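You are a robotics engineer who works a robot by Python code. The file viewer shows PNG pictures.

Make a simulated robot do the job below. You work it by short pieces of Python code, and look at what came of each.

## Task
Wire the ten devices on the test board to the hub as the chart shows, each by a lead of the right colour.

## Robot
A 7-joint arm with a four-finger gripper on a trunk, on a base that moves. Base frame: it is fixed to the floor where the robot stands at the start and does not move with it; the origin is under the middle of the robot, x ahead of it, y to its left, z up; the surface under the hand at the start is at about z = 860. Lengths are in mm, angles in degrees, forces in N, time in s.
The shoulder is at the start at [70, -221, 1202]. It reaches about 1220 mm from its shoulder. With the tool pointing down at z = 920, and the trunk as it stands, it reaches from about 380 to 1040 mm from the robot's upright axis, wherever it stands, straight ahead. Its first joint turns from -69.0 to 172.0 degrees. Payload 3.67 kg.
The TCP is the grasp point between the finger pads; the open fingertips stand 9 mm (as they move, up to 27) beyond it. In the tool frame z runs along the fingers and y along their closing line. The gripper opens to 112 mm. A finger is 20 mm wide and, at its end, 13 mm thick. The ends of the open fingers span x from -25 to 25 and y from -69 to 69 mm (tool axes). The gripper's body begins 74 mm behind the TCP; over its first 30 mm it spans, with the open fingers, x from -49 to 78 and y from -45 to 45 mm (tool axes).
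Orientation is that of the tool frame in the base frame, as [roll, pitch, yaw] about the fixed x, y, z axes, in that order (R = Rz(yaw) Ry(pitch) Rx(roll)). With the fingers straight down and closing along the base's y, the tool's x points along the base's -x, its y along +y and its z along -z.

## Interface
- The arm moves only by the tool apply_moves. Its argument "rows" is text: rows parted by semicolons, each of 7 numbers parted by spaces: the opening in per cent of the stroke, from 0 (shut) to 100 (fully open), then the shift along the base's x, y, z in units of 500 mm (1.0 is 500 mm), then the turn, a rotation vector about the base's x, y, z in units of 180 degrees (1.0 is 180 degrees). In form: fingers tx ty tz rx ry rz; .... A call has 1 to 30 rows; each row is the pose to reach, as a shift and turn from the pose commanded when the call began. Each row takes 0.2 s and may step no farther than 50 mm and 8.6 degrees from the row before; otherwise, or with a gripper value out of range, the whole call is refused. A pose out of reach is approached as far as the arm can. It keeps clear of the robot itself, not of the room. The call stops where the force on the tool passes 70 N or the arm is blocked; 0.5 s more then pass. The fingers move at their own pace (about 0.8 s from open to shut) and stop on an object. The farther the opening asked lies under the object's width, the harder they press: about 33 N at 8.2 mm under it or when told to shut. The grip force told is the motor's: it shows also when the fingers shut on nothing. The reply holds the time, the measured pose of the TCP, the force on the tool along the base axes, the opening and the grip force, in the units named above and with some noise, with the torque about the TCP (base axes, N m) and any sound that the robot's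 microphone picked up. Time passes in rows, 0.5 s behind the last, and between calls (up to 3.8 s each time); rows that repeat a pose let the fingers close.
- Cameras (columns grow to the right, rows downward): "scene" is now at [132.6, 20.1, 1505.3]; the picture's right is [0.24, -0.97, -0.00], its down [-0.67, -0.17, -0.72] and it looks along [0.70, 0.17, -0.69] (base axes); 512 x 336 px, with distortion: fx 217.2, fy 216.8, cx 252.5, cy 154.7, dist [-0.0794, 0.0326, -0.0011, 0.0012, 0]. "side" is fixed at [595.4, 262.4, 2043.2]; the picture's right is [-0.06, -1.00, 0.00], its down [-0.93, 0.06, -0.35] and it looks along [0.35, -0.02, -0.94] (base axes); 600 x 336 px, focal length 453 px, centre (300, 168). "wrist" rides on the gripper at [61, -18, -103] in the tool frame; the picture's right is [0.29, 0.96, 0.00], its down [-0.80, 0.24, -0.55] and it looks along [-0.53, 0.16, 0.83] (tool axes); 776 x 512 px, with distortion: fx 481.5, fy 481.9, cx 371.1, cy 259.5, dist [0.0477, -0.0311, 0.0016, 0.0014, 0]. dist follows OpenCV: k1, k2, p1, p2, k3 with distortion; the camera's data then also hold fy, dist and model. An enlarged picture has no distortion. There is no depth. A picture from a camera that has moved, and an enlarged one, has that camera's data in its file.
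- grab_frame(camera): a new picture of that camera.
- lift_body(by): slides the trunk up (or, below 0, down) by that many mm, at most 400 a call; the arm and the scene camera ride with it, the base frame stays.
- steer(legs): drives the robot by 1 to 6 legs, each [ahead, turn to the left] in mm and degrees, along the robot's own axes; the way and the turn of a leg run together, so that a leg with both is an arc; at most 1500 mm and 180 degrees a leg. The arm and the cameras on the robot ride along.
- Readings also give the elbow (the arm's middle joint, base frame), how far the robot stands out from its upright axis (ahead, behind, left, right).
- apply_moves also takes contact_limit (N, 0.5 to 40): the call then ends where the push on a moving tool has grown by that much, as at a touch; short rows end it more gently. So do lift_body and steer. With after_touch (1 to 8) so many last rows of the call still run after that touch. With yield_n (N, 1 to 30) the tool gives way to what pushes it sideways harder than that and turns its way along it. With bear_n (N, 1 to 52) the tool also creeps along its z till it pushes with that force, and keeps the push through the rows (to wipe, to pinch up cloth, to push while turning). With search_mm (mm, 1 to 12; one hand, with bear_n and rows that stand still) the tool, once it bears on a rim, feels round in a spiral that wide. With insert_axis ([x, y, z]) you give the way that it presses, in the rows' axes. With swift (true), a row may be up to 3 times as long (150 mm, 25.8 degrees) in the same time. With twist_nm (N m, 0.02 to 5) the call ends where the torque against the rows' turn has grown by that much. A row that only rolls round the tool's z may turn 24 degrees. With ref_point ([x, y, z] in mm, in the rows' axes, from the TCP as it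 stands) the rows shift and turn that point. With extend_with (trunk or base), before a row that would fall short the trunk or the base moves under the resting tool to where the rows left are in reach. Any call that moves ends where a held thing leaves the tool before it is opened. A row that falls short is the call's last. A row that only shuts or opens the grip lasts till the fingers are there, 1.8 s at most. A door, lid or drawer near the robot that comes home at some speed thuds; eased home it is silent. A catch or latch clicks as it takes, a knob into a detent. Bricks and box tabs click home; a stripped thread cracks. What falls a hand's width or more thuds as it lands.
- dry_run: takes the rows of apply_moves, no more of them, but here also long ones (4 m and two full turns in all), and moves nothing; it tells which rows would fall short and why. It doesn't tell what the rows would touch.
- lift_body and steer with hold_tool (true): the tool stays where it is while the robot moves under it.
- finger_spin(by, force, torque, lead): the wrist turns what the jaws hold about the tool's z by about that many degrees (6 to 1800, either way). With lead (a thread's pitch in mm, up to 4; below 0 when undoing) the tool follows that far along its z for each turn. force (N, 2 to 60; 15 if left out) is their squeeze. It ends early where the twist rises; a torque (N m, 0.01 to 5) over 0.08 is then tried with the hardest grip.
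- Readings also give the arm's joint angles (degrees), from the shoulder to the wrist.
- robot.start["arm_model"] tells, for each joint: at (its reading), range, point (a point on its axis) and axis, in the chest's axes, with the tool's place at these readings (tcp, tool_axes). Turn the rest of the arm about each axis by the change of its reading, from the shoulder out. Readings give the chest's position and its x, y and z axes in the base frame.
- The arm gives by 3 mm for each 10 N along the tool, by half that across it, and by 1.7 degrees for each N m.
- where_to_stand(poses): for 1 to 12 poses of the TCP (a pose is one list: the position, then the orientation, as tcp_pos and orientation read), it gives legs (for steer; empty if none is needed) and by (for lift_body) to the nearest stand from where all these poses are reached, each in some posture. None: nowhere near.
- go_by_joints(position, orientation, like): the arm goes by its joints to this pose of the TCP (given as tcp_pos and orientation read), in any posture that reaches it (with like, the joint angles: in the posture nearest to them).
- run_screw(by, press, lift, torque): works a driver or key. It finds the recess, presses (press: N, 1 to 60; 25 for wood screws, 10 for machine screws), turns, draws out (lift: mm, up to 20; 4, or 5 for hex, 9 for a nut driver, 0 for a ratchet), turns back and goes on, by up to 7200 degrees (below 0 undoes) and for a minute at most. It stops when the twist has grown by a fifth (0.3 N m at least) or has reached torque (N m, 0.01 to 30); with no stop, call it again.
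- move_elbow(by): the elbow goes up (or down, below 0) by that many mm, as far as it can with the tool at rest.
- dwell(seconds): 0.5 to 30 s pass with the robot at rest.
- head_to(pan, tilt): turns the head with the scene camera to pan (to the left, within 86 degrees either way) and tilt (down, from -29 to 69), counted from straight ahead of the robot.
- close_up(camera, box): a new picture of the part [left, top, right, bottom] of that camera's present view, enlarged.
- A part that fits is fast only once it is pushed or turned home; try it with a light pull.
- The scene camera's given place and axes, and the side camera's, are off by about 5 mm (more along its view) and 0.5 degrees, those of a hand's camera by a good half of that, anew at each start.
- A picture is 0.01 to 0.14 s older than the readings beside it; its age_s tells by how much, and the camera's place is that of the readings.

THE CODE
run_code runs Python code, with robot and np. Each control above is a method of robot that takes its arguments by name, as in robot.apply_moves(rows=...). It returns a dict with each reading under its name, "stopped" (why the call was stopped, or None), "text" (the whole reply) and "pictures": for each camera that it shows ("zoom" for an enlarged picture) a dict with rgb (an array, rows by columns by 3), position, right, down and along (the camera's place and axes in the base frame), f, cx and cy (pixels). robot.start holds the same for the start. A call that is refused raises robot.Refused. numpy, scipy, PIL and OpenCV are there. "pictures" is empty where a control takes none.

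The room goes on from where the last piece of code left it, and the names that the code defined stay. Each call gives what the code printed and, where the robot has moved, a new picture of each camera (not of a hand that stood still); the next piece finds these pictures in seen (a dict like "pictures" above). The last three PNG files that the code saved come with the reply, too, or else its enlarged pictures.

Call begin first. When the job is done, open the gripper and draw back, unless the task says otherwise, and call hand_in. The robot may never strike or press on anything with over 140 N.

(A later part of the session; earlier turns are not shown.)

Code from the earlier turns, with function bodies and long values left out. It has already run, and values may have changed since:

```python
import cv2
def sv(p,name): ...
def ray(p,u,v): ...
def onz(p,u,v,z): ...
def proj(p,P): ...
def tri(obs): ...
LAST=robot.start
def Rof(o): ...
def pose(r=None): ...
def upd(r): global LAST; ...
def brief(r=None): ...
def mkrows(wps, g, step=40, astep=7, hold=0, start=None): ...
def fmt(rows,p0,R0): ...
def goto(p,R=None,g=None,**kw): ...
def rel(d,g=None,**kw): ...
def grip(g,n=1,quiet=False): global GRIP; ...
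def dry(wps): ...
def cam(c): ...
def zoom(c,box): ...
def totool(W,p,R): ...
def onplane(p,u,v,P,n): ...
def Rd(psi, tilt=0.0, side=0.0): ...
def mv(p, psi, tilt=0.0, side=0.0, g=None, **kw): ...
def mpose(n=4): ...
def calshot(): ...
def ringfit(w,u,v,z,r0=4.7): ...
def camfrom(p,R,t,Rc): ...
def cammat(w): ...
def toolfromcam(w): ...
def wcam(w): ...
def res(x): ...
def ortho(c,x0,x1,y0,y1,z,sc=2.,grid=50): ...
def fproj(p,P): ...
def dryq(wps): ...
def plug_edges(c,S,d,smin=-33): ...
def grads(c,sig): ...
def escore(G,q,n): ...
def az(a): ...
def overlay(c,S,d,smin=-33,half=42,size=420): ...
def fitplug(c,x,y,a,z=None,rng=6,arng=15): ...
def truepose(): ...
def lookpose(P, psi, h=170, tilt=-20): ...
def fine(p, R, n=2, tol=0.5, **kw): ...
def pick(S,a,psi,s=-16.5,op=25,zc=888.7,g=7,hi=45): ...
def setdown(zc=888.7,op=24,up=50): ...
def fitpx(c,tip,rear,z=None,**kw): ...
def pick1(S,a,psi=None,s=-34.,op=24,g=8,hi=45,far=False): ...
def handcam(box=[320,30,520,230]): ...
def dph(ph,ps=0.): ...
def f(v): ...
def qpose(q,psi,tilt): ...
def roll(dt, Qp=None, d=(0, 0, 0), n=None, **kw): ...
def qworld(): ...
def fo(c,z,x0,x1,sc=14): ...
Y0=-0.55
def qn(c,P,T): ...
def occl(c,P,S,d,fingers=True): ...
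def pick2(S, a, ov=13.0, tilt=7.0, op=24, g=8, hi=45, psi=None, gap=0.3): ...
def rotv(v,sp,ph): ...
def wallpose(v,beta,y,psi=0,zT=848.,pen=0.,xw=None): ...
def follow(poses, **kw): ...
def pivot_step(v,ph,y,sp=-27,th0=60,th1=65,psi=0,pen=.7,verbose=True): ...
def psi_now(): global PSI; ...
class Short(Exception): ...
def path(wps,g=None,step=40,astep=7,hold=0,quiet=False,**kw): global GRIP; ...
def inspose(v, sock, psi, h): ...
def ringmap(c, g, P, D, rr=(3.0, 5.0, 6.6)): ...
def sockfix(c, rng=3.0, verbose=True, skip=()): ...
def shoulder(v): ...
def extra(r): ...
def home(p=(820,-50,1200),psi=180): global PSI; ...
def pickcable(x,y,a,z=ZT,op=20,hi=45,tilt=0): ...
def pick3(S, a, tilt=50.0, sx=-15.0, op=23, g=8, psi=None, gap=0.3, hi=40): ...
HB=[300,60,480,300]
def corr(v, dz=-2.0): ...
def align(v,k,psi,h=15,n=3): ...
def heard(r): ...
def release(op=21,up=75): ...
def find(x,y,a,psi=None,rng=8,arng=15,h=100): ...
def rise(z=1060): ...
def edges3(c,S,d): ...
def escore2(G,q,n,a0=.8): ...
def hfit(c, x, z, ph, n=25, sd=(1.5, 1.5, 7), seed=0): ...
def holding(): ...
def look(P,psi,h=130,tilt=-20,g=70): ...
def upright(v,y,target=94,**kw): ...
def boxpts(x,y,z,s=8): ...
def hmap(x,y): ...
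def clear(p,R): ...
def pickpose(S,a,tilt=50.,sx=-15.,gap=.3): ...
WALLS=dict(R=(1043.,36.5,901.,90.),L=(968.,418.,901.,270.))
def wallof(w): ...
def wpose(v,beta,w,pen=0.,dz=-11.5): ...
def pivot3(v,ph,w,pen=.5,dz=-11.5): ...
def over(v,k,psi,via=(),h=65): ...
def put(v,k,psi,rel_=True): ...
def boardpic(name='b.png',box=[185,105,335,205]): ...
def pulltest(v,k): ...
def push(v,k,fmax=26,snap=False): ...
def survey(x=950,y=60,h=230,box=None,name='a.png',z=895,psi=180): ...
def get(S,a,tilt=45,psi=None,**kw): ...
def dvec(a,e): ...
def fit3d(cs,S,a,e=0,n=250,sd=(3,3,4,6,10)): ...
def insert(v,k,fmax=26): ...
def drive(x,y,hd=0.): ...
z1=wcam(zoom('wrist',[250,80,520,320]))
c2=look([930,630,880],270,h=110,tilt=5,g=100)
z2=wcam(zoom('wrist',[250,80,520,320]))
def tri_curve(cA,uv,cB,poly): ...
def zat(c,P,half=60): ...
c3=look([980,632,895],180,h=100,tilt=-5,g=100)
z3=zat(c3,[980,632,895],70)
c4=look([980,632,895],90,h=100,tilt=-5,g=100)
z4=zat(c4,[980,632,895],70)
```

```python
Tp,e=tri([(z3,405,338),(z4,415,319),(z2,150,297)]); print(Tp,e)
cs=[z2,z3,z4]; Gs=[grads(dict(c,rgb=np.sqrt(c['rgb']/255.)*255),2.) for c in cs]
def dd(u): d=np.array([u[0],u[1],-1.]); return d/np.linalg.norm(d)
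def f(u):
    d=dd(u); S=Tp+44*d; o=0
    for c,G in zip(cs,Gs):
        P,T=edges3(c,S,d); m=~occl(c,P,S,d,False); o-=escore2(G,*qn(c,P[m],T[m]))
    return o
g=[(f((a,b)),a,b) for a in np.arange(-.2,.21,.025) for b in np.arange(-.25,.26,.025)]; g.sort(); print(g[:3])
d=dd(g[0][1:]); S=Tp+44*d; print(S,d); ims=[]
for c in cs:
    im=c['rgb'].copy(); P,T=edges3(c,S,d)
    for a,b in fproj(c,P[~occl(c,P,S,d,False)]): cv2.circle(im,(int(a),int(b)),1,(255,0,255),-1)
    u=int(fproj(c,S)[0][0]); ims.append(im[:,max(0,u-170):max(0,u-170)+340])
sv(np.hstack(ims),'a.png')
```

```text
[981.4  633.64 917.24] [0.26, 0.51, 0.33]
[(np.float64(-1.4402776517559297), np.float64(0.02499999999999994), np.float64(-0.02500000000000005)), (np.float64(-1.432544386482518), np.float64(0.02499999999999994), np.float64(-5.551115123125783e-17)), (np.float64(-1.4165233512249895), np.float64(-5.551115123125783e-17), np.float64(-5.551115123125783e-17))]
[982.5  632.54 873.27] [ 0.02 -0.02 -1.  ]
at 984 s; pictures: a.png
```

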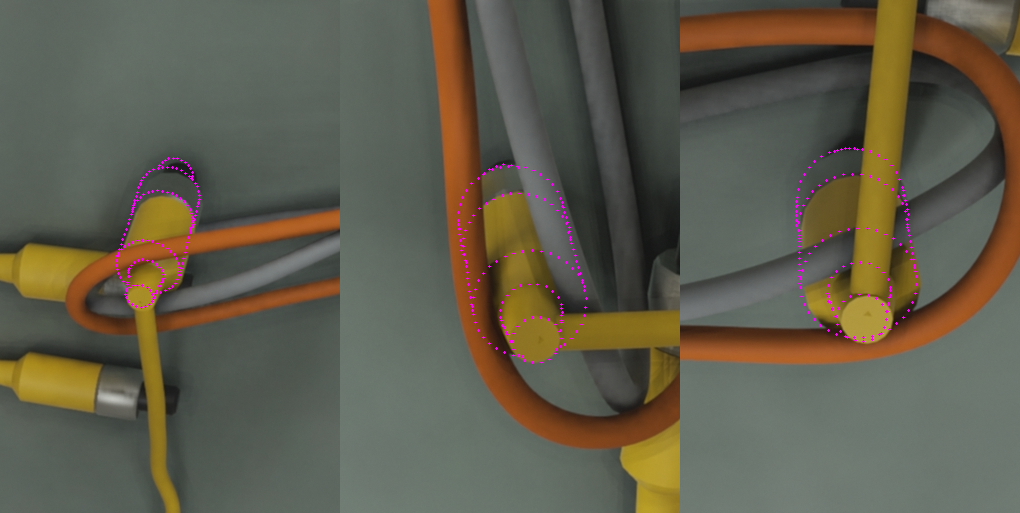

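```python
R=Rd(90); v=np.array([15,43,90.]); P=np.array([982,633,871.5])-R@np.array([15,Y0,43])
mv(P+[0,0,60],90,0,g=19,quiet=True); goto(P+[0,0,38],R,quiet=True,hold=1); pt,Rt=fine(P+[0,0,38],R)
r=rel(P-pt,step=3,contact_limit=3); sv(handcam([280,40,520,300])['rgb'],'a.png')
if not r['stopped']:
    grip(7,2); rel([0,0,70],step=6); sv(cam('wrist')['rgb'],'b.png')
sv(zoom('scene',[130,120,230,220]),'c.png')
```

```text
t 989.6 p [981.9, 620.3, 934.8] psi 90 F [-0.2, -0.4, 0.9] w 21.1 gf 0.1 stopped in row 8: the force on the tool changed by as much as was aske []
at 990 s; pictures: scene, wrist, side, a.png, c.png
```

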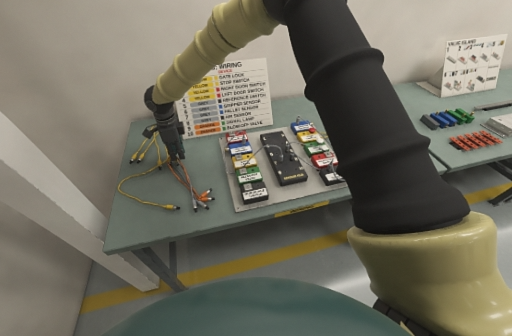

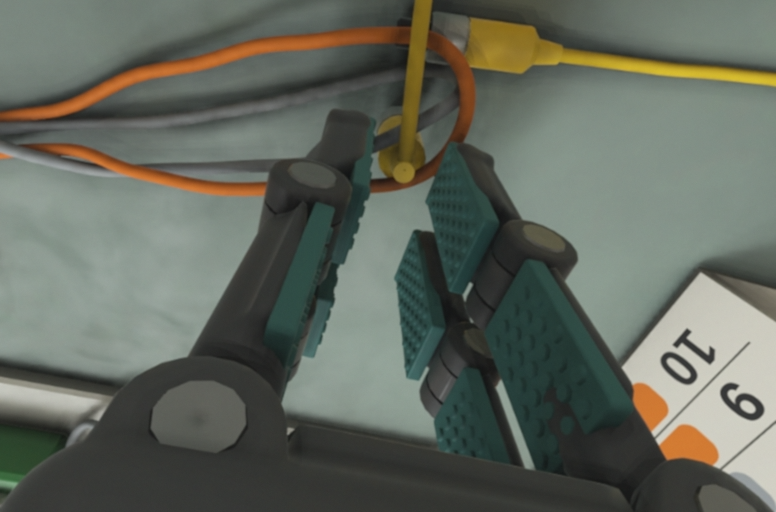

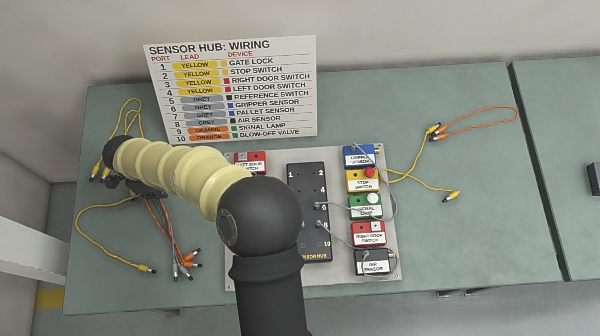

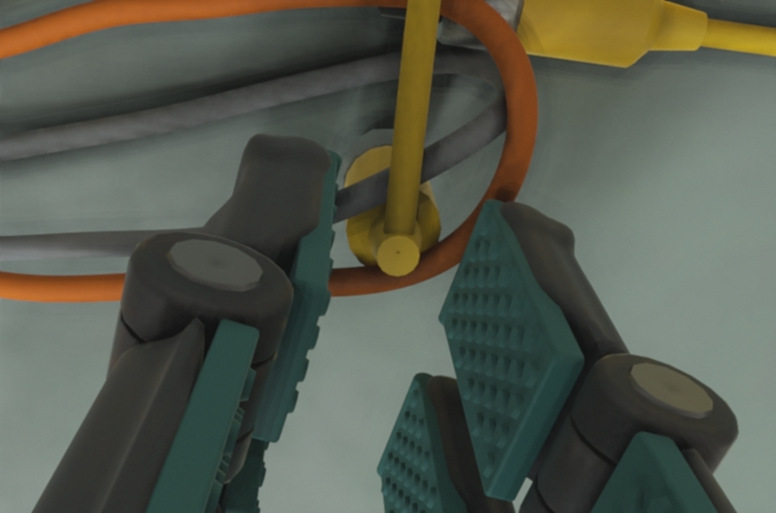

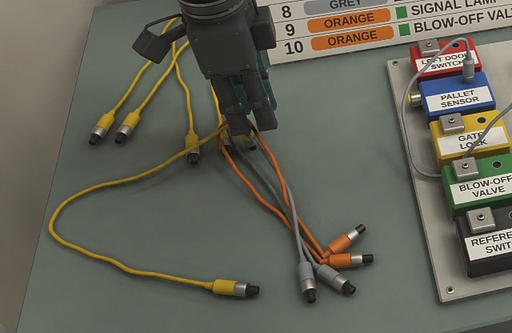

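```python
ims=[]
for d in ([0,-1.5,-2],[0,-1.5,-2],[0,-1.5,-2]):
    r=rel(d,hold=1); ims.append(handcam([280,40,520,300])['rgb'][:,150:650])
    if r['force'][2]>10: break
sv(np.hstack(ims),'a.png')
```

```text
t 990.9 p [980.4, 619.6, 932.8] psi 90 F [0.0, 0.3, 2.4] w 21.1 gf 0.8  []
t 991.5 p [982.1, 617.0, 932.0] psi 90 F [0.4, -0.2, 3.5] w 21.1 gf 0.2  []
t 992.5 p [981.4, 615.2, 927.7] psi 90 F [0.2, 0.3, -0.3] w 21.1 gf 0.1  []
at 992 s; pictures: scene, wrist, side, a.png
```

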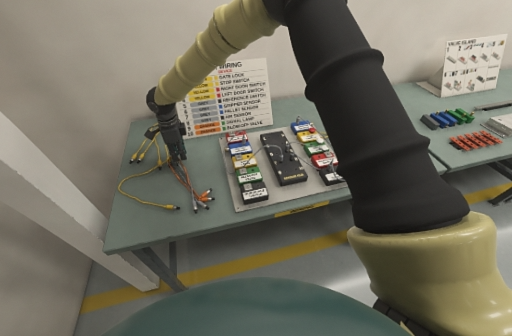

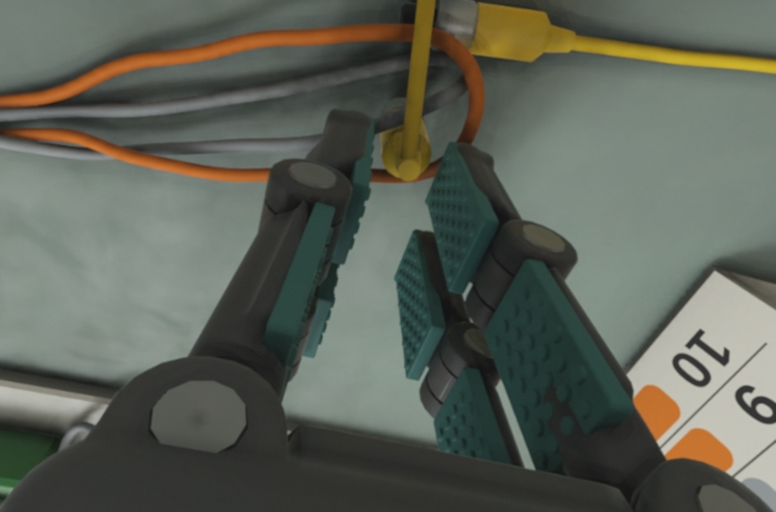

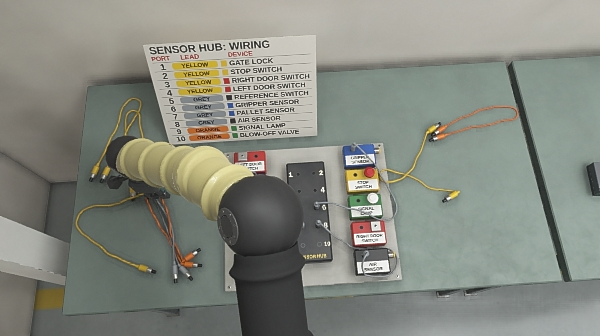

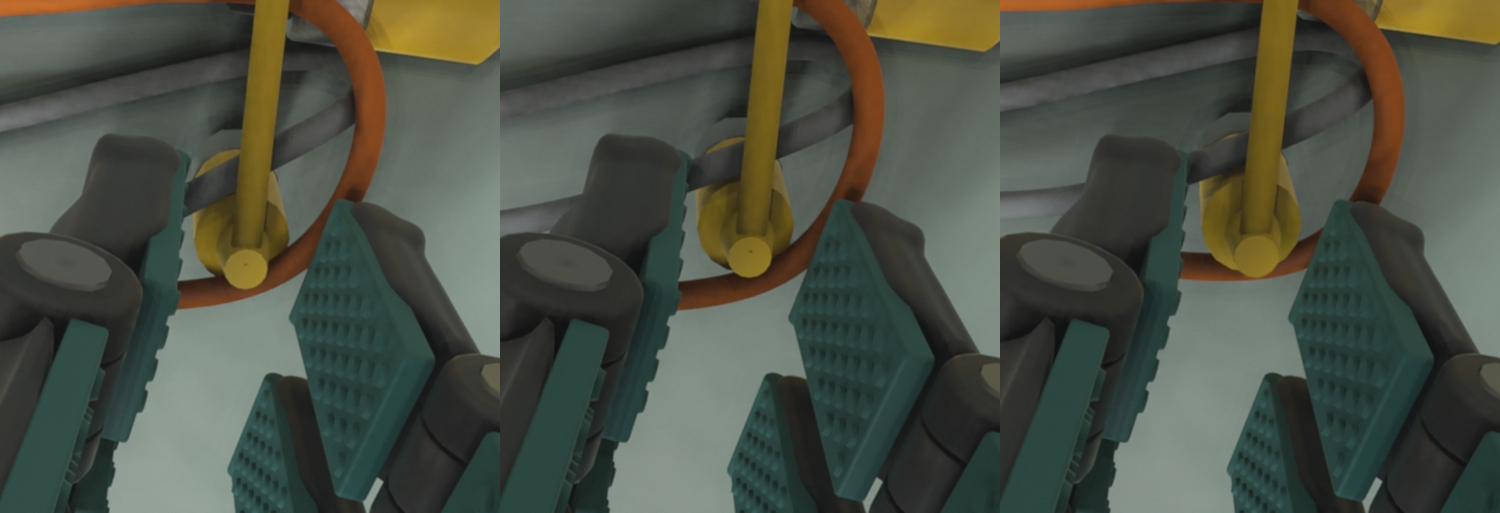

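```python
r=rel([0,0.5,-11],step=2,contact_limit=4)
grip(6,2); r=rel([0,0,75],step=6)
v,im=hfit(handcam(HB),17,44,90,n=25,sd=(2.5,3,7)); sv(im,'a.png')
sv(zoom('scene',[130,110,230,220]),'c.png')
```

```text
t 993.9 p [980.9, 616.3, 918.5] psi 90 F [0.0, -0.2, 0.2] w 21.1 gf 0.1  []
t 995.6 p [981.3, 616.7, 918.6] o [-179.9, -0.3, 90.0] F [-0.5, -0.6, 2.6] T [0.06, 0.04, 0.01] w 15.5 gf 26.3 stop None
t 998.7 p [982.1, 616.7, 990.9] psi 90 F [0.0, -0.9, -0.8] w 15.5 gf 25.8  []
hand fit [(0.51, [15.8, 49.7, 89.8]), (0.51, [15.8, 49.7, 89.8]), (0.51, [15.9, 49.5, 89.9])]
at 999 s; pictures: scene, wrist, side, a.png, c.png
```

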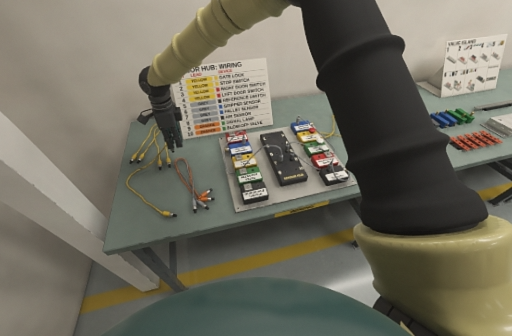

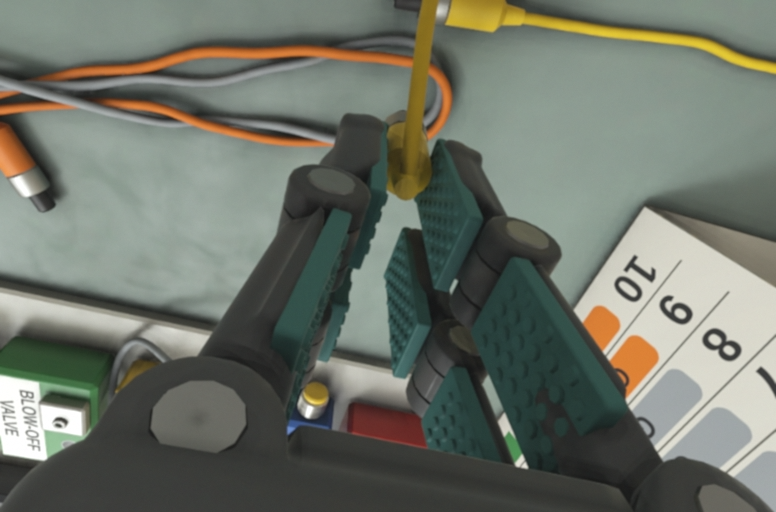

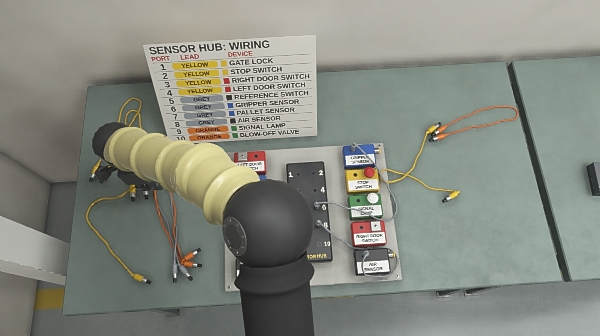

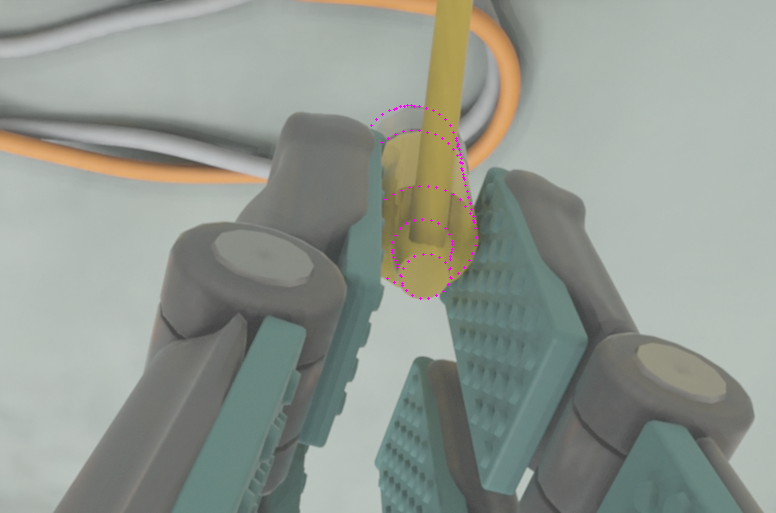

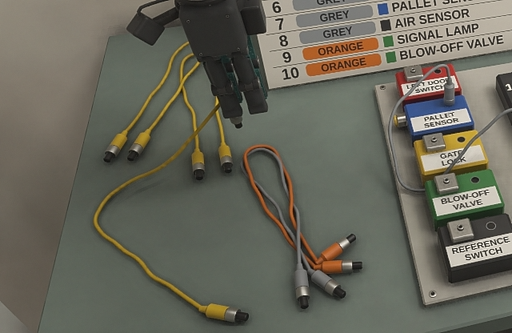

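```python
grip(2,2,True)
v,im=over(v,'L3',90,via=[(970,590,1120,90),(930,430,1120,90)]); sv(im,'a.png')
boardpic('c.png',[110,105,310,240])
```

```text
clear {'fing': (27.6, [897.0, 368.0, 929.0]), 'body': (114.4, [915.0, 408.0, 1026.0])}
hand fit [(0.53, [15.9, 49.8, 89.6]), (0.53, [15.9, 49.8, 89.6]), (0.53, [15.9, 49.8, 89.6])]
at 1005 s; pictures: scene, wrist, side, a.png, c.png
```

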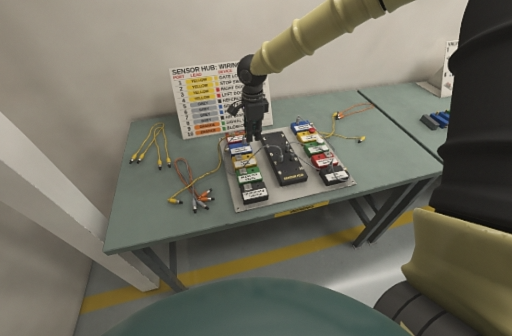

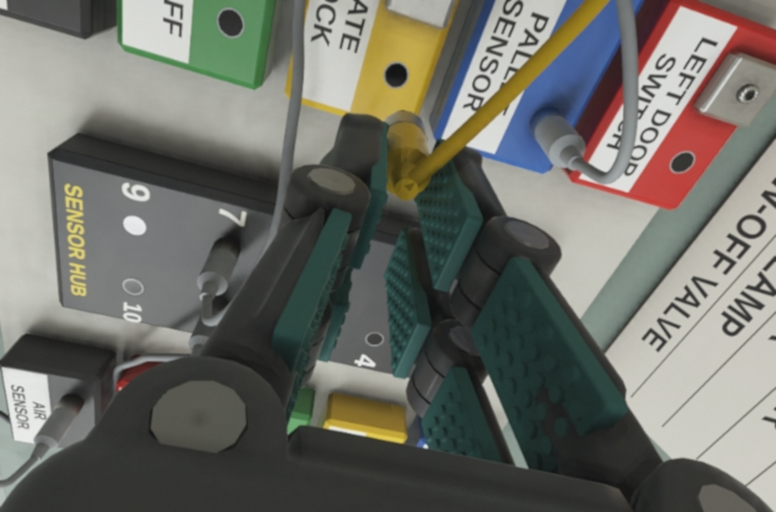

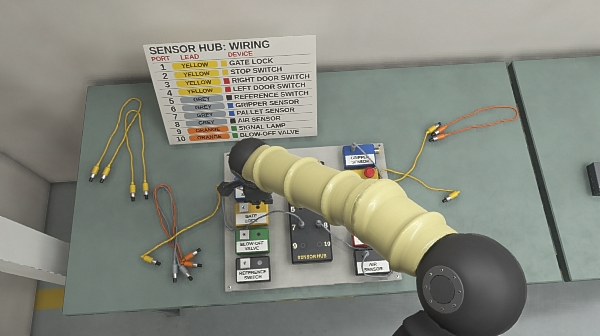

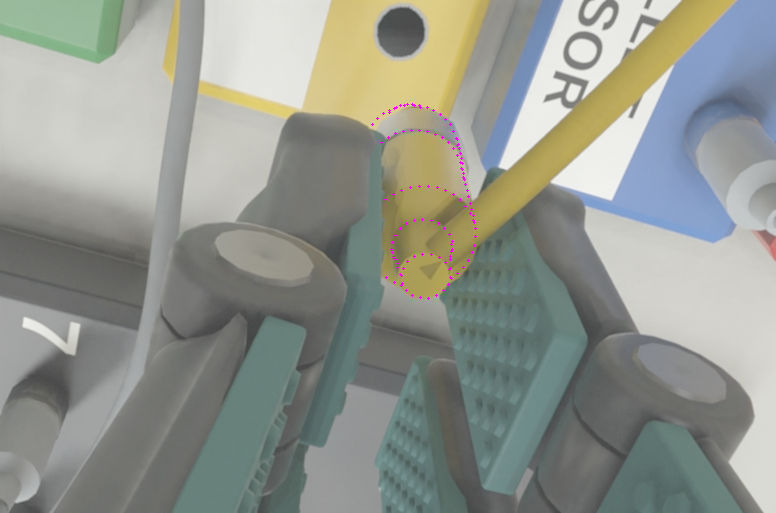

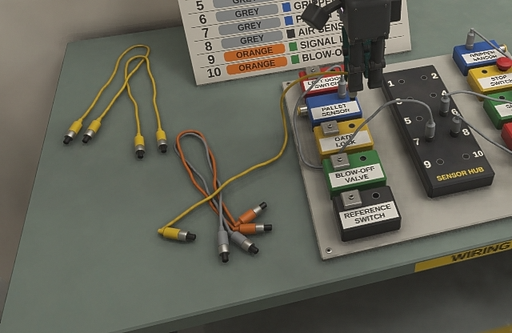

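```python
if put(v,'L3',90):
    rise(1080); c=look([820,600],180,h=150,tilt=-25,g=100); sv(ortho(c,690,960,460,760,866,3),'a.png')
```

```text
{'h4': ([0.8, 0.3], 20), 'h9': ([0.8, 0.2], 44), 'L1': ([0.5, 0.3], 51), 'L4': ([0.6, 0.3], 20)}
align err [-0.04  0.05 -0.19] tilt err [ 0.25 -0.26  0.1 ]
t 1010.0 p [921.6, 342.4, 957.7] psi 90 F [0.0, 0.1, 0.0] w 15.5 gf 26.1 stopped in row 9: the force on the tool changed by as much as was aske []
first stop [-0.33 -1.09  8.1 ] [0.0, 0.1, 0.0] []
push [2.3, 4.9, 9.3, 12.5, 5.3, 6.6, 9.8, 11.7, (8.6, 'heard: snap'), 9.2, 12.1, 13.7, 16.8] [-1.1, -1.4, 16.8] [ 0.67 -0.36 -1.05]
pull [4.4, 3.0, 0.2, 0.3, -1.4, -5.3] [ 0.77 -0.4  -1.62]
L3 seated
at 1032 s; pictures: scene, wrist, side, a.png
```

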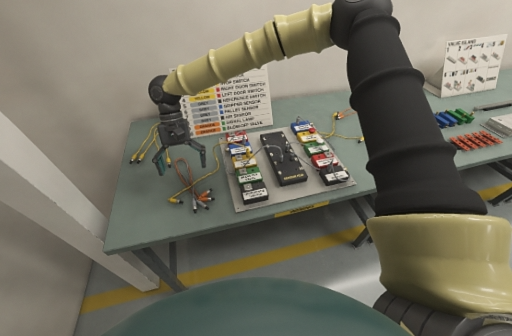

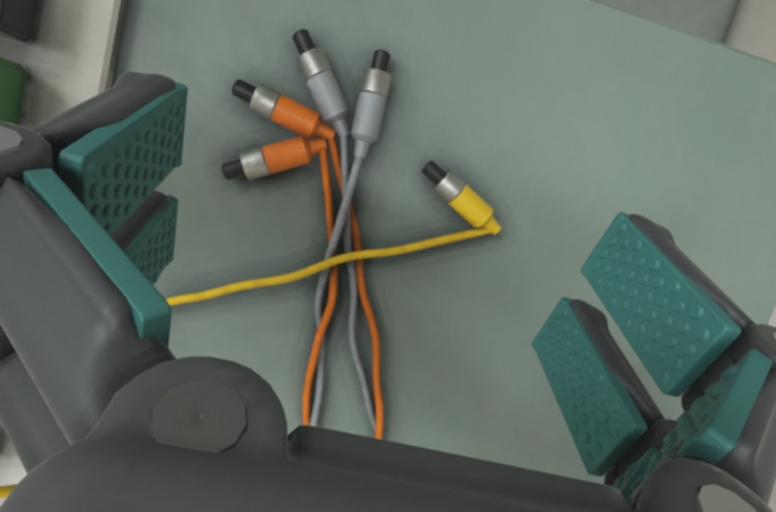

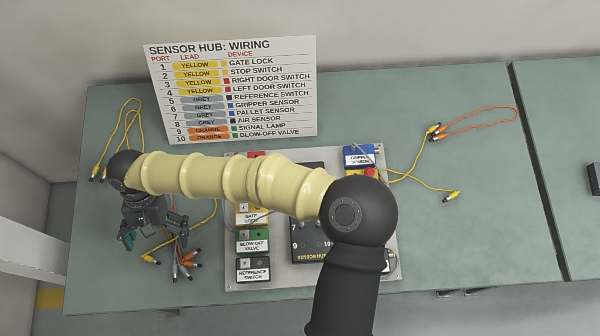

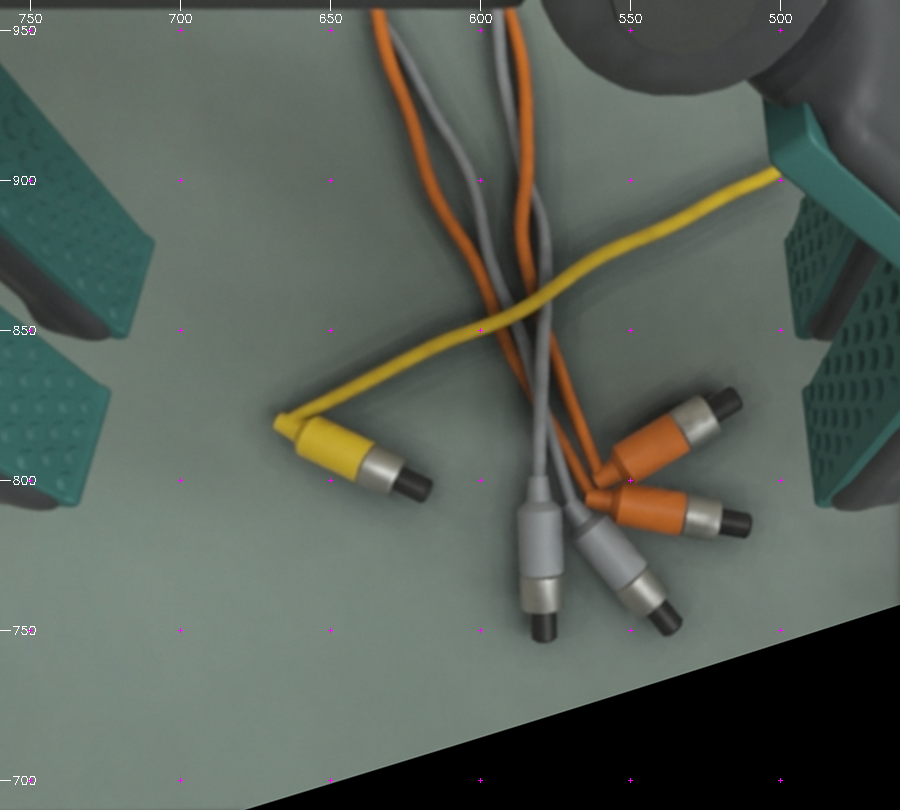

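```python
S,a,sc=fitplug(c,801,627,245,rng=4); print(S,a,sc); i0=overlay(c,S,az(a),size=513)
v,i1=get(S,a,tilt=45)
path([([880,620,1080],Rd(80,20)),([1010,480,1130],Rd(90,0)),([1000,320,1060],Rd(90,0))],step=22)
WALLS['HL']=(995.,277.,901.,270.)
boardpic('b.png',[180,105,320,215])
v,i2=upright(v,'HL',target=96)
v,im=over(v,'h1',90); sv(np.hstack([i0,i1[:,250:650],i2[:,-400:],im[:,250:650]]),'a.png')
boardpic('c.png',[180,105,320,215])
```

```text
[800.6  626.57 867.2 ] 244.44774063082014 2.3276425276043464
{'fing': (3.7, [790.0, 660.0, 864.0]), 'body': (31.3, [825.0, 792.0, 891.0])}
t 1037.0 p [812.6, 646.9, 1022.2] o [-179.6, 30.5, 66.5] F [-0.5, 1.0, 0.2] T [0.03, 0.02, -0.01] w 26.0 gf 0.1 stop None
Traceback (most recent call last):
  File "code48", line 8, in pick3
    mv(P+[0,0,hi+25],psi,tilt,g=op,quiet=True); goto(P+[0,0,16],R,quiet=True,step=15,hold=1)
    ~~^^^^^^^^^^^^^^^^^^^^^^^^^^^^^^^^^^^^^^^^
  File "code10", line 8, in mv
    if n<=1: return goto(p,Rd(psi,tilt,side),g,**kw)
                    ~~~~^^^^^^^^^^^^^^^^^^^^^^^^^^^^
  File "code4", line 49, in goto
    return path([(p,R)],g,**kw)
  File "code40", line 18, in path
    if 'out of reach' in r['text']: brief(r); raise Short([l for l in r['text'].split('\n') if 'out of reach' in l][0]+str(r['joint angles']))
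                                              ^^^^^^^^^^^^^^^^^^^^^^^^^^^^^^^^^^^^^^^^^^^^^^^^^^^^^^^^^^^^^^^^^^^^^^^^^^^^^^^^^^^^^^^^^^^^^^^^
Short: out of reach, approached as far as the arm can: row 1 (row 1: the arm would meet the robot's body; short by 20.0 mm and 5.0 degrees)[137.2, -16.1, 38.4, 95.6, -27.5, -73.7, 172.3]
at 1037 s; pictures: scene, wrist, side
```

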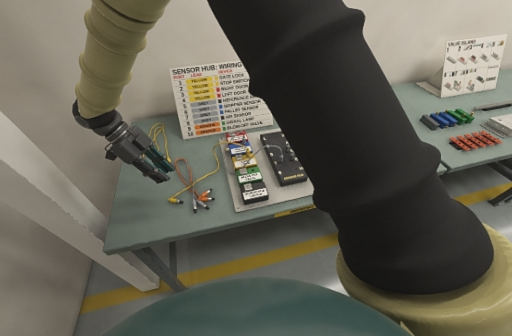

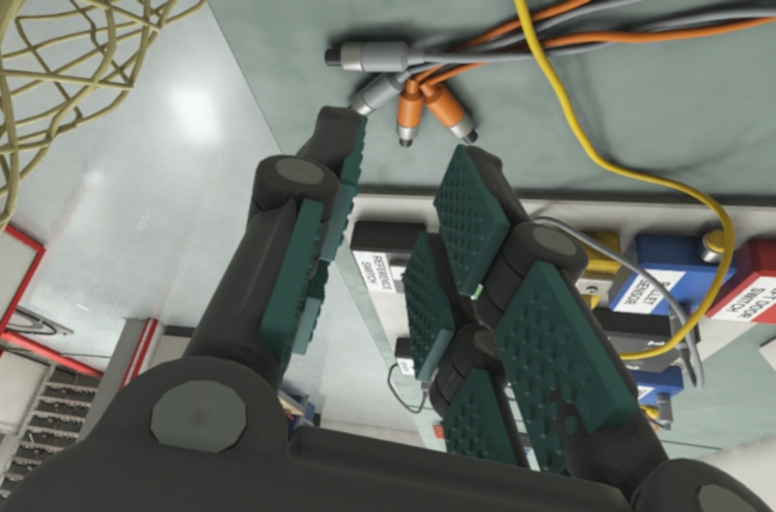

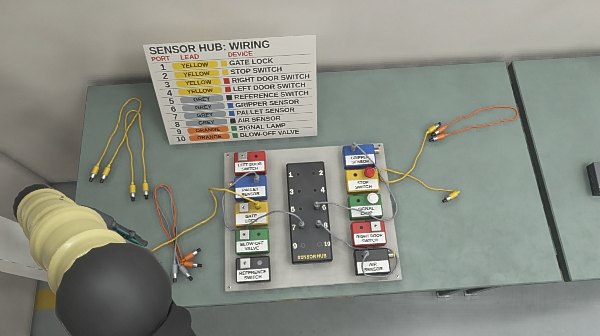

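```python
def replace(S,a,to,a2,psi=None,s=-10,lift=25,hi=60,via=()):
    # vertical pick, lay down with the shoulder at 'to', heading a2
    psi=a if psi is None else psi
    rise(1000); mv(np.r_[S[:2]+s*az(a)[:2],1000],psi,0,g=23,quiet=True)
    if not pick(S,a,psi,s=s,op=23,g=7,hi=hi): raise RuntimeError('not down')
    rel([0,0,lift],step=12,quiet=True)
    for w in via: mv(w[:3],w[3],step=18,quiet=True)
    P=np.r_[to[0],to[1],889+min(lift,25)]+s*az(a2); mv(P,psi+(a2-a),step=18,quiet=True)
    setdown(); rise(980)
    return find(to[0],to[1],a2,psi=float(np.clip((a2+180)%360,120,270)),rng=9,arng=25)
c,S,a=replace(S,244.4,(850,690),315); i0=overlay(c,S,az(a),size=513); sv(i0,'a.png')
```

```text
t 1048.9 p [805.3, 635.1, 891.2] psi 244 F [-0.6, 0.1, 1.9] w 26.0 gf 0.0 stopped in row 4: the force on the tool changed by as much as was aske []
touched early at [-0.41 -1.    3.79]
Traceback (most recent call last):
  File "code104", line 12, in <module>
    c,S,a=replace(S,244.4,(850,690),315); i0=overlay(c,S,az(a),size=513); sv(i0,'a.png')
          ~~~~~~~^^^^^^^^^^^^^^^^^^^^^^^
  File "code104", line 6, in replace
    if not pick(S,a,psi,s=s,op=23,g=7,hi=hi): raise RuntimeError('not down')
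                                              ^^^^^^^^^^^^^^^^^^^^^^^^^^^^^^
RuntimeError: not down
at 1049 s; pictures: scene, wrist, side
```

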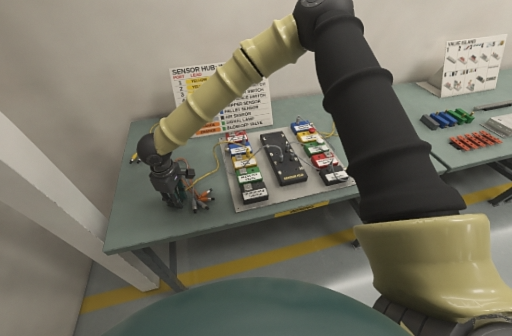

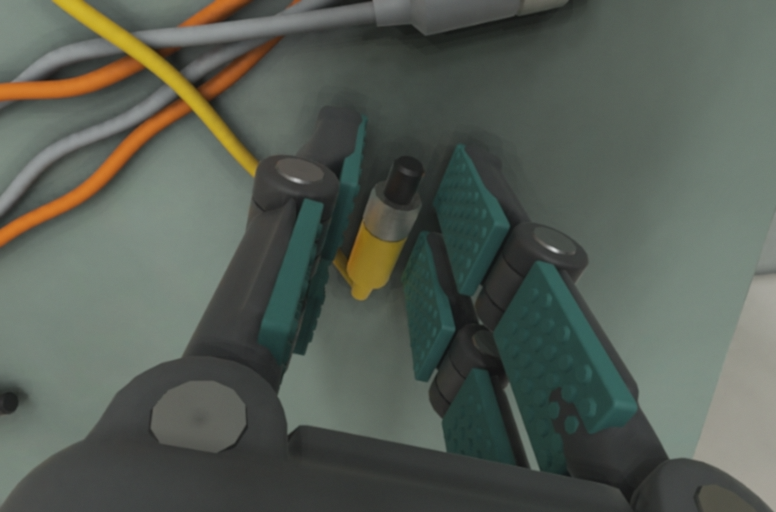

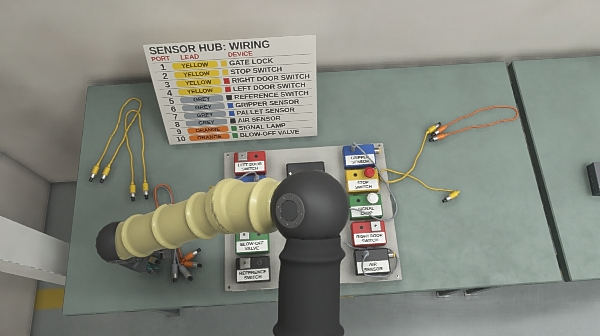

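```python
def replace(S,a,to,a2,psi=None,s=6,lift=25,hi=60,via=(),op=22,look_=True):
    psi=a if psi is None else psi
    if np.linalg.norm(pose()[0][:2]-S[:2])>30 or abs(psi_now()-psi)>10: rise(1000); mv(np.r_[S[:2]+s*az(a)[:2],1000],psi,0,g=op,quiet=True)
    if not pick(S,a,psi,s=s,op=op,g=7,hi=hi): raise RuntimeError('not down')
    rel([0,0,lift],step=12,quiet=True)
    for w in via: mv(w[:3],w[3],step=18,quiet=True)
    P=np.r_[to[0],to[1],889+min(lift,25)]+s*az(a2); mv(P,psi+(a2-a),step=18,quiet=True)
    setdown(); rise(980)
    if look_: return find(to[0],to[1],a2,psi=float(np.clip((a2+180)%360,120,270)),rng=9,arng=25)
rel([0,0,20],step=10,quiet=True)
c,S,a=replace(S,244.4,(850,690),315,hi=30); i0=overlay(c,S,az(a),size=513); sv(i0,'a.png')
```

```text
t 1054.4 p [799.9, 622.4, 888.1] o [179.9, -0.2, -115.6] F [-0.2, 0.2, 0.5] T [-0.02, 0.0, 0.0] w 14.8 gf 21.6 stop None
plug [848.04 695.74 867.2 ] 287.6 0.63
at 1071 s; pictures: scene, wrist, side, a.png
```

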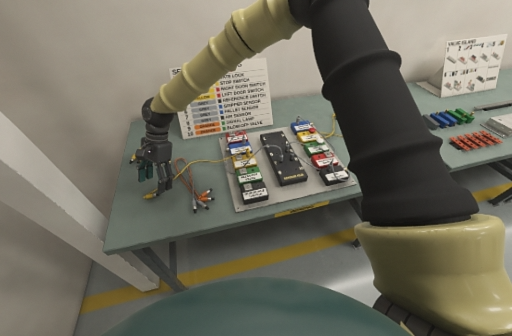

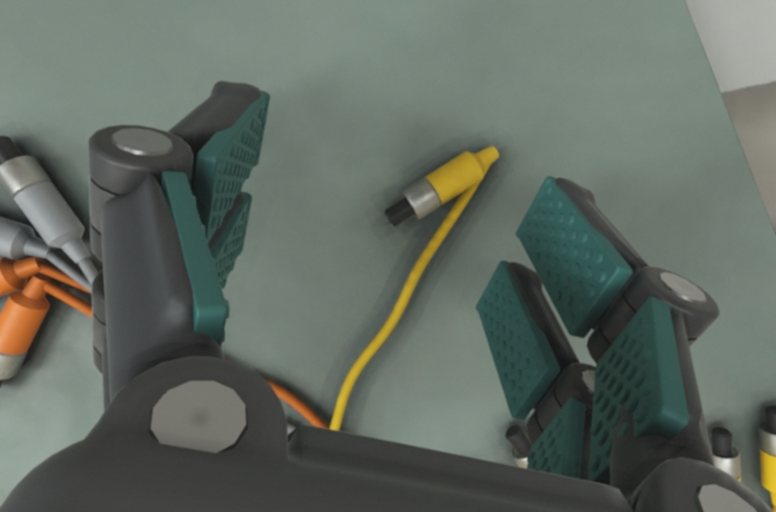

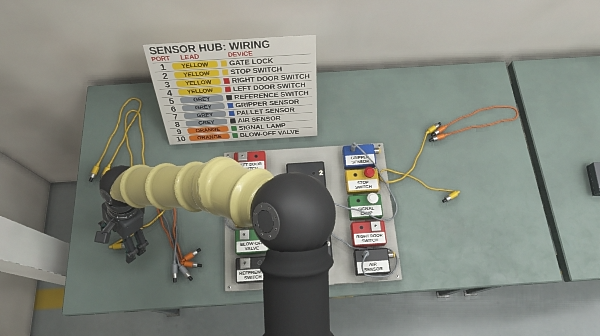

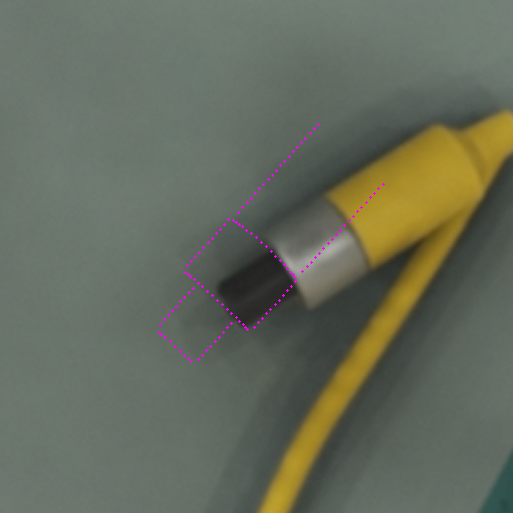

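```python
def pick(S,a,psi,s=-16.5,op=25,zc=888.7,g=7,hi=45,allow=2.):
    P=S+s*az(a); P[2]=zc
    mv(P+[0,0,hi],psi,0,g=op,quiet=True); goto(P+[0,0,16],Rd(psi),quiet=True,step=15,hold=1)
    pt,Rt=fine(P+[0,0,16],Rd(psi),n=1)
    r=rel(P-pt,step=3,contact_limit=5,quiet=True)
    if r['stopped']:
        e=truepose()[0]-P; print('touched at',e)
        if e[2]>allow: return False
    grip(g,2); return True
S,a=fitpx(c,(392,218),(494,153))
rise(1000); mv(np.r_[S[:2],1000],a,0,g=21,quiet=True)
if pick(S,a,a,s=8,op=21,allow=4.5):
    rel([0,0,25],step=10,quiet=True); sv(cam('wrist')['rgb'],'b.png')
    if LAST['gripper_width']>12:
        path([([815,730,915],Rd(200)),([850,765,915],Rd(140)),([890,775,915],Rd(90))],step=18,quiet=True)
        setdown(); rise(980); c,S,a=find(890,767,90,psi=240,rng=9,arng=25); i0=overlay(c,S,az(a),size=513); sv(i0,'a.png')
```

```text
plug [849.45 707.7  867.2 ] -87.7 2.02
t 1080.6 p [851.5, 702.2, 890.7] psi 273 F [0.4, -0.2, 3.0] w 23.6 gf 0.1 stopped in row 6: the force on the tool changed by as much as was aske []
touched at [0.99 1.57 2.62]
t 1081.5 p [851.0, 701.5, 892.1] o [179.7, 0.5, -87.3] F [-0.3, -0.5, 0.2] T [0.05, -0.01, 0.01] w 15.2 gf 22.6 stop None
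t 1091.4 p [892.0, 776.6, 891.4] psi 90 F [1.3, 0.0, 0.8] w 15.2 gf 19.6 stopped in row 10: the force on the tool changed by as much as was ask []
plug [891.19 771.09 867.2 ] 92.7 2.29
at 1100 s; pictures: scene, wrist, side, b.png, a.png
```

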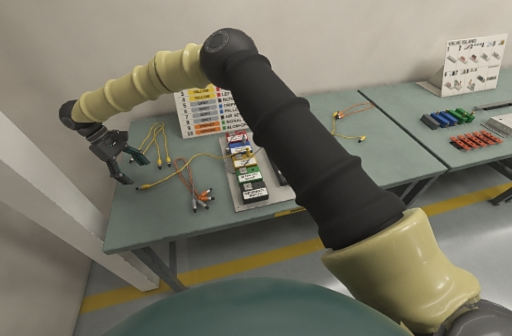

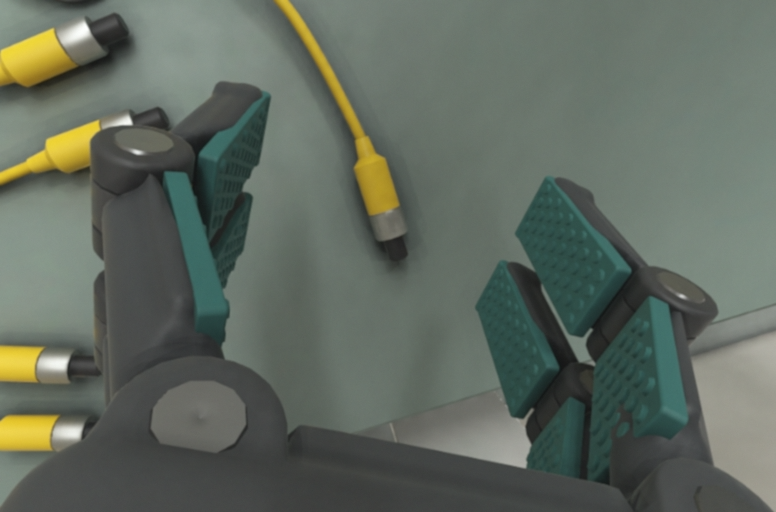

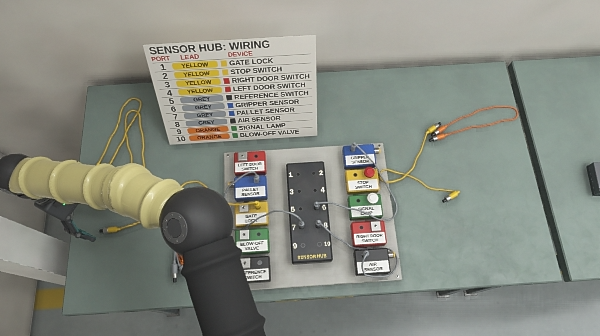

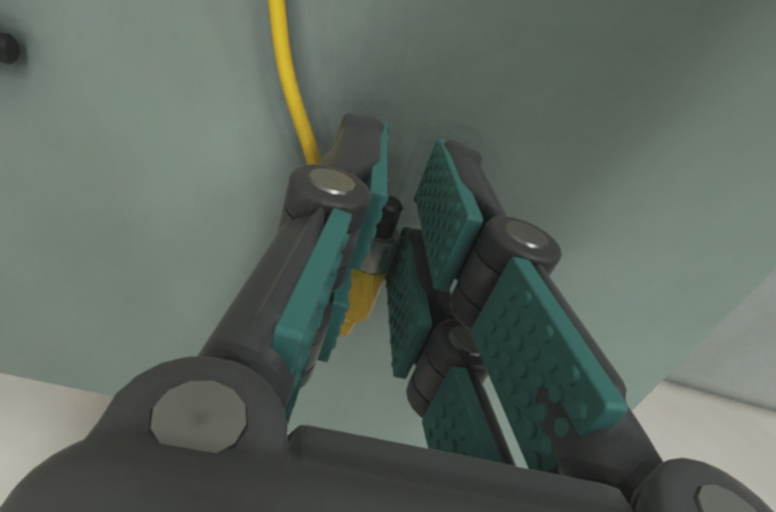

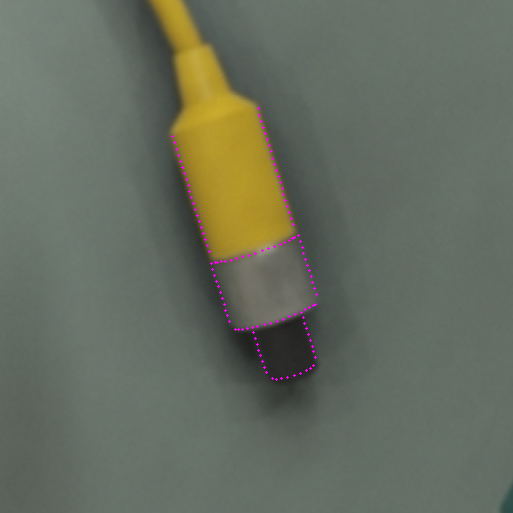

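```python
v,i1=get(S,a,tilt=45)
path([([960,680,1030],Rd(220,25)),([1020,560,1080],Rd(160,10)),([1030,430,1090],Rd(110,0)),([1000,320,1060],Rd(90,0))],step=22)
WALLS['HL']=(995.,277.,901.,270.)
boardpic('b.png',[180,105,320,215])
v,i2=upright(v,'HL',target=96)
v,im=over(v,'h1',90); sv(np.hstack([i1[:,250:650],i2[:,-400:],im[:,250:650]]),'a.png')
boardpic('c.png',[180,105,320,215])
```

```text
{'fing': (3.7, [917.0, 747.0, 864.0]), 'body': (31.3, [948.0, 614.0, 891.0])}
at grip [0.97 1.4  1.56] False shoulder in hand [ 6.4   0.65 37.76]
t 1109.7 p [894.1, 749.0, 896.8] o [-179.8, 44.9, -87.4] F [-1.0, 0.1, 0.4] T [-0.04, 0.0, 0.0] w 14.6 gf 18.7 stop None
hand fit [(0.66, [4.6, 38.1, 135.6]), (0.66, [4.7, 38.1, 135.5]), (0.66, [4.7, 38.1, 135.5])]
expected [  6.4   37.76 135.  ] fit [  4.65  38.08 135.57]
t 1118.1 p [997.9, 319.4, 1056.5] psi 90 F [-0.1, -0.2, -0.1] w 15.0 gf 19.1  []
F [-0.2, 1.1, -0.4] 15.0 4.1
hand fit [(0.49, [19.4, 43.0, 87.6]), (0.49, [19.3, 43.0, 87.6]), (0.49, [19.3, 43.0, 87.6])]
wanted [15.6  43.37 96.  ] got [19.35 43.   87.58]
hand fit [(0.48, [19.5, 43.1, 87.5]), (0.48, [19.5, 43.2, 87.5]), (0.48, [19.5, 43.1, 87.5])]
clear {'fing': (20.9, [982.0, 255.0, 922.0]), 'body': (117.8, [962.0, 284.0, 1019.0])}
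hand fit [(0.48, [19.3, 42.2, 88.1]), (0.47, [19.9, 42.8, 86.9]), (0.47, [19.9, 42.9, 86.9])]
at 1132 s; pictures: scene, wrist, side, b.png, a.png, c.png
```

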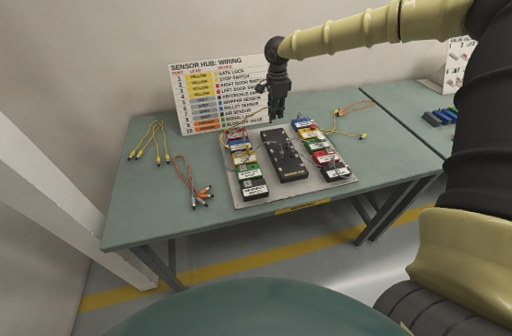

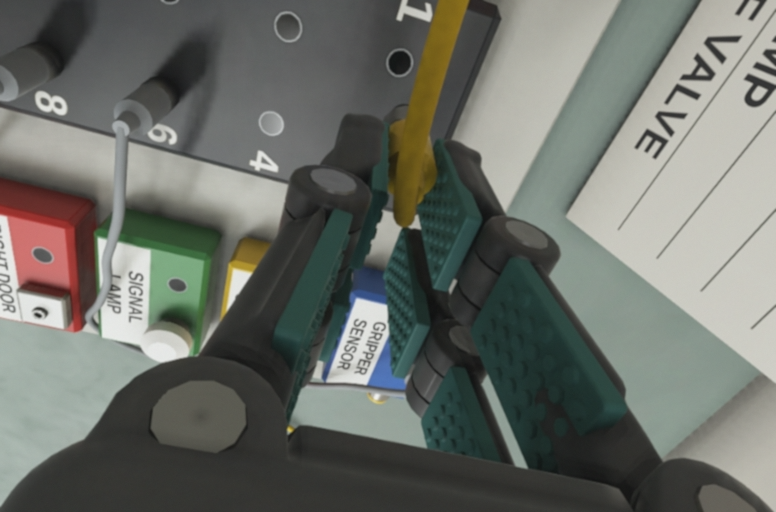

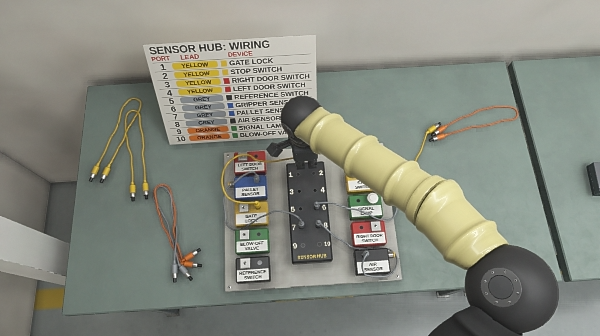

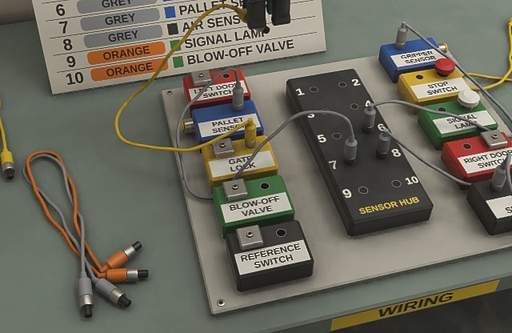

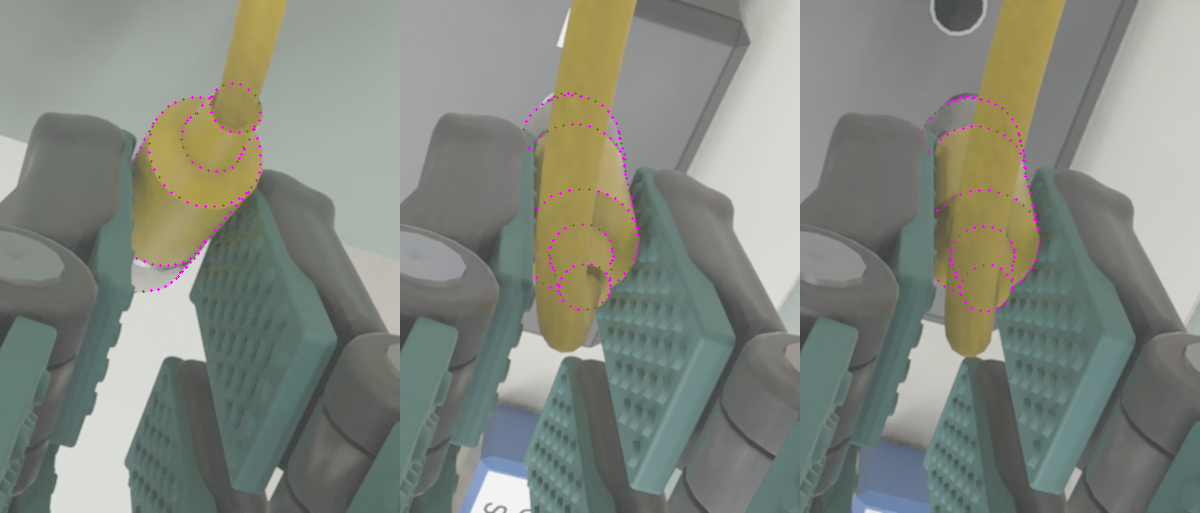

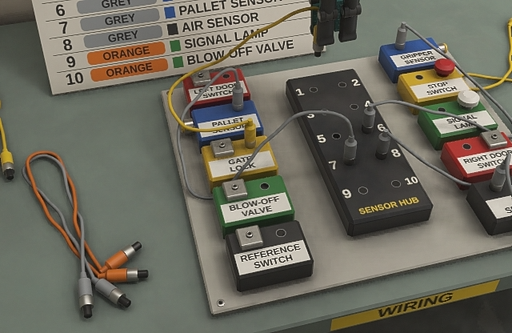

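```python
ok=put(v,'h1',90)
print(ok)
```

```text
{'h3': ([0.0, -0.3], 49), 'h4': ([0.2, -0.1], 39), 'R3': ([0.2, -0.4], 17)}
align err [ 0.35  0.08 -0.09] tilt err [ 0.03 -0.13  0.08]
t 1136.6 p [1005.8, 232.5, 950.6] psi 90 F [-1.2, 0.7, 0.2] w 14.2 gf 33.2 stopped in row 8: the force on the tool changed by as much as was aske []
first stop [-0.16  1.24  9.26] [-1.2, 0.7, 0.2] []
search ['the tool went since the first touch: [-1.2, 0.2, -1.8]', 'stopped in row 5: it sank and bears again, or is held from two sides; the commanded pose is now the measured one'] [-0.1, 1.9, -1.7] [0.06 1.85 4.61]
push [3.7, 4.1, 8.5, 9.7, 10.7, (8.3, 'heard: snap'), 8.4, 12.9, 14.5, 19.4] [-1.4, -2.5, 19.4] [0.16 1.89 0.52]
pull [6.9, 4.2, 3.2, 1.0, -1.1, -0.6, -5.8] [-0.66  2.36  0.91]
h1 seated
True
at 1159 s; pictures: scene, wrist, side
```

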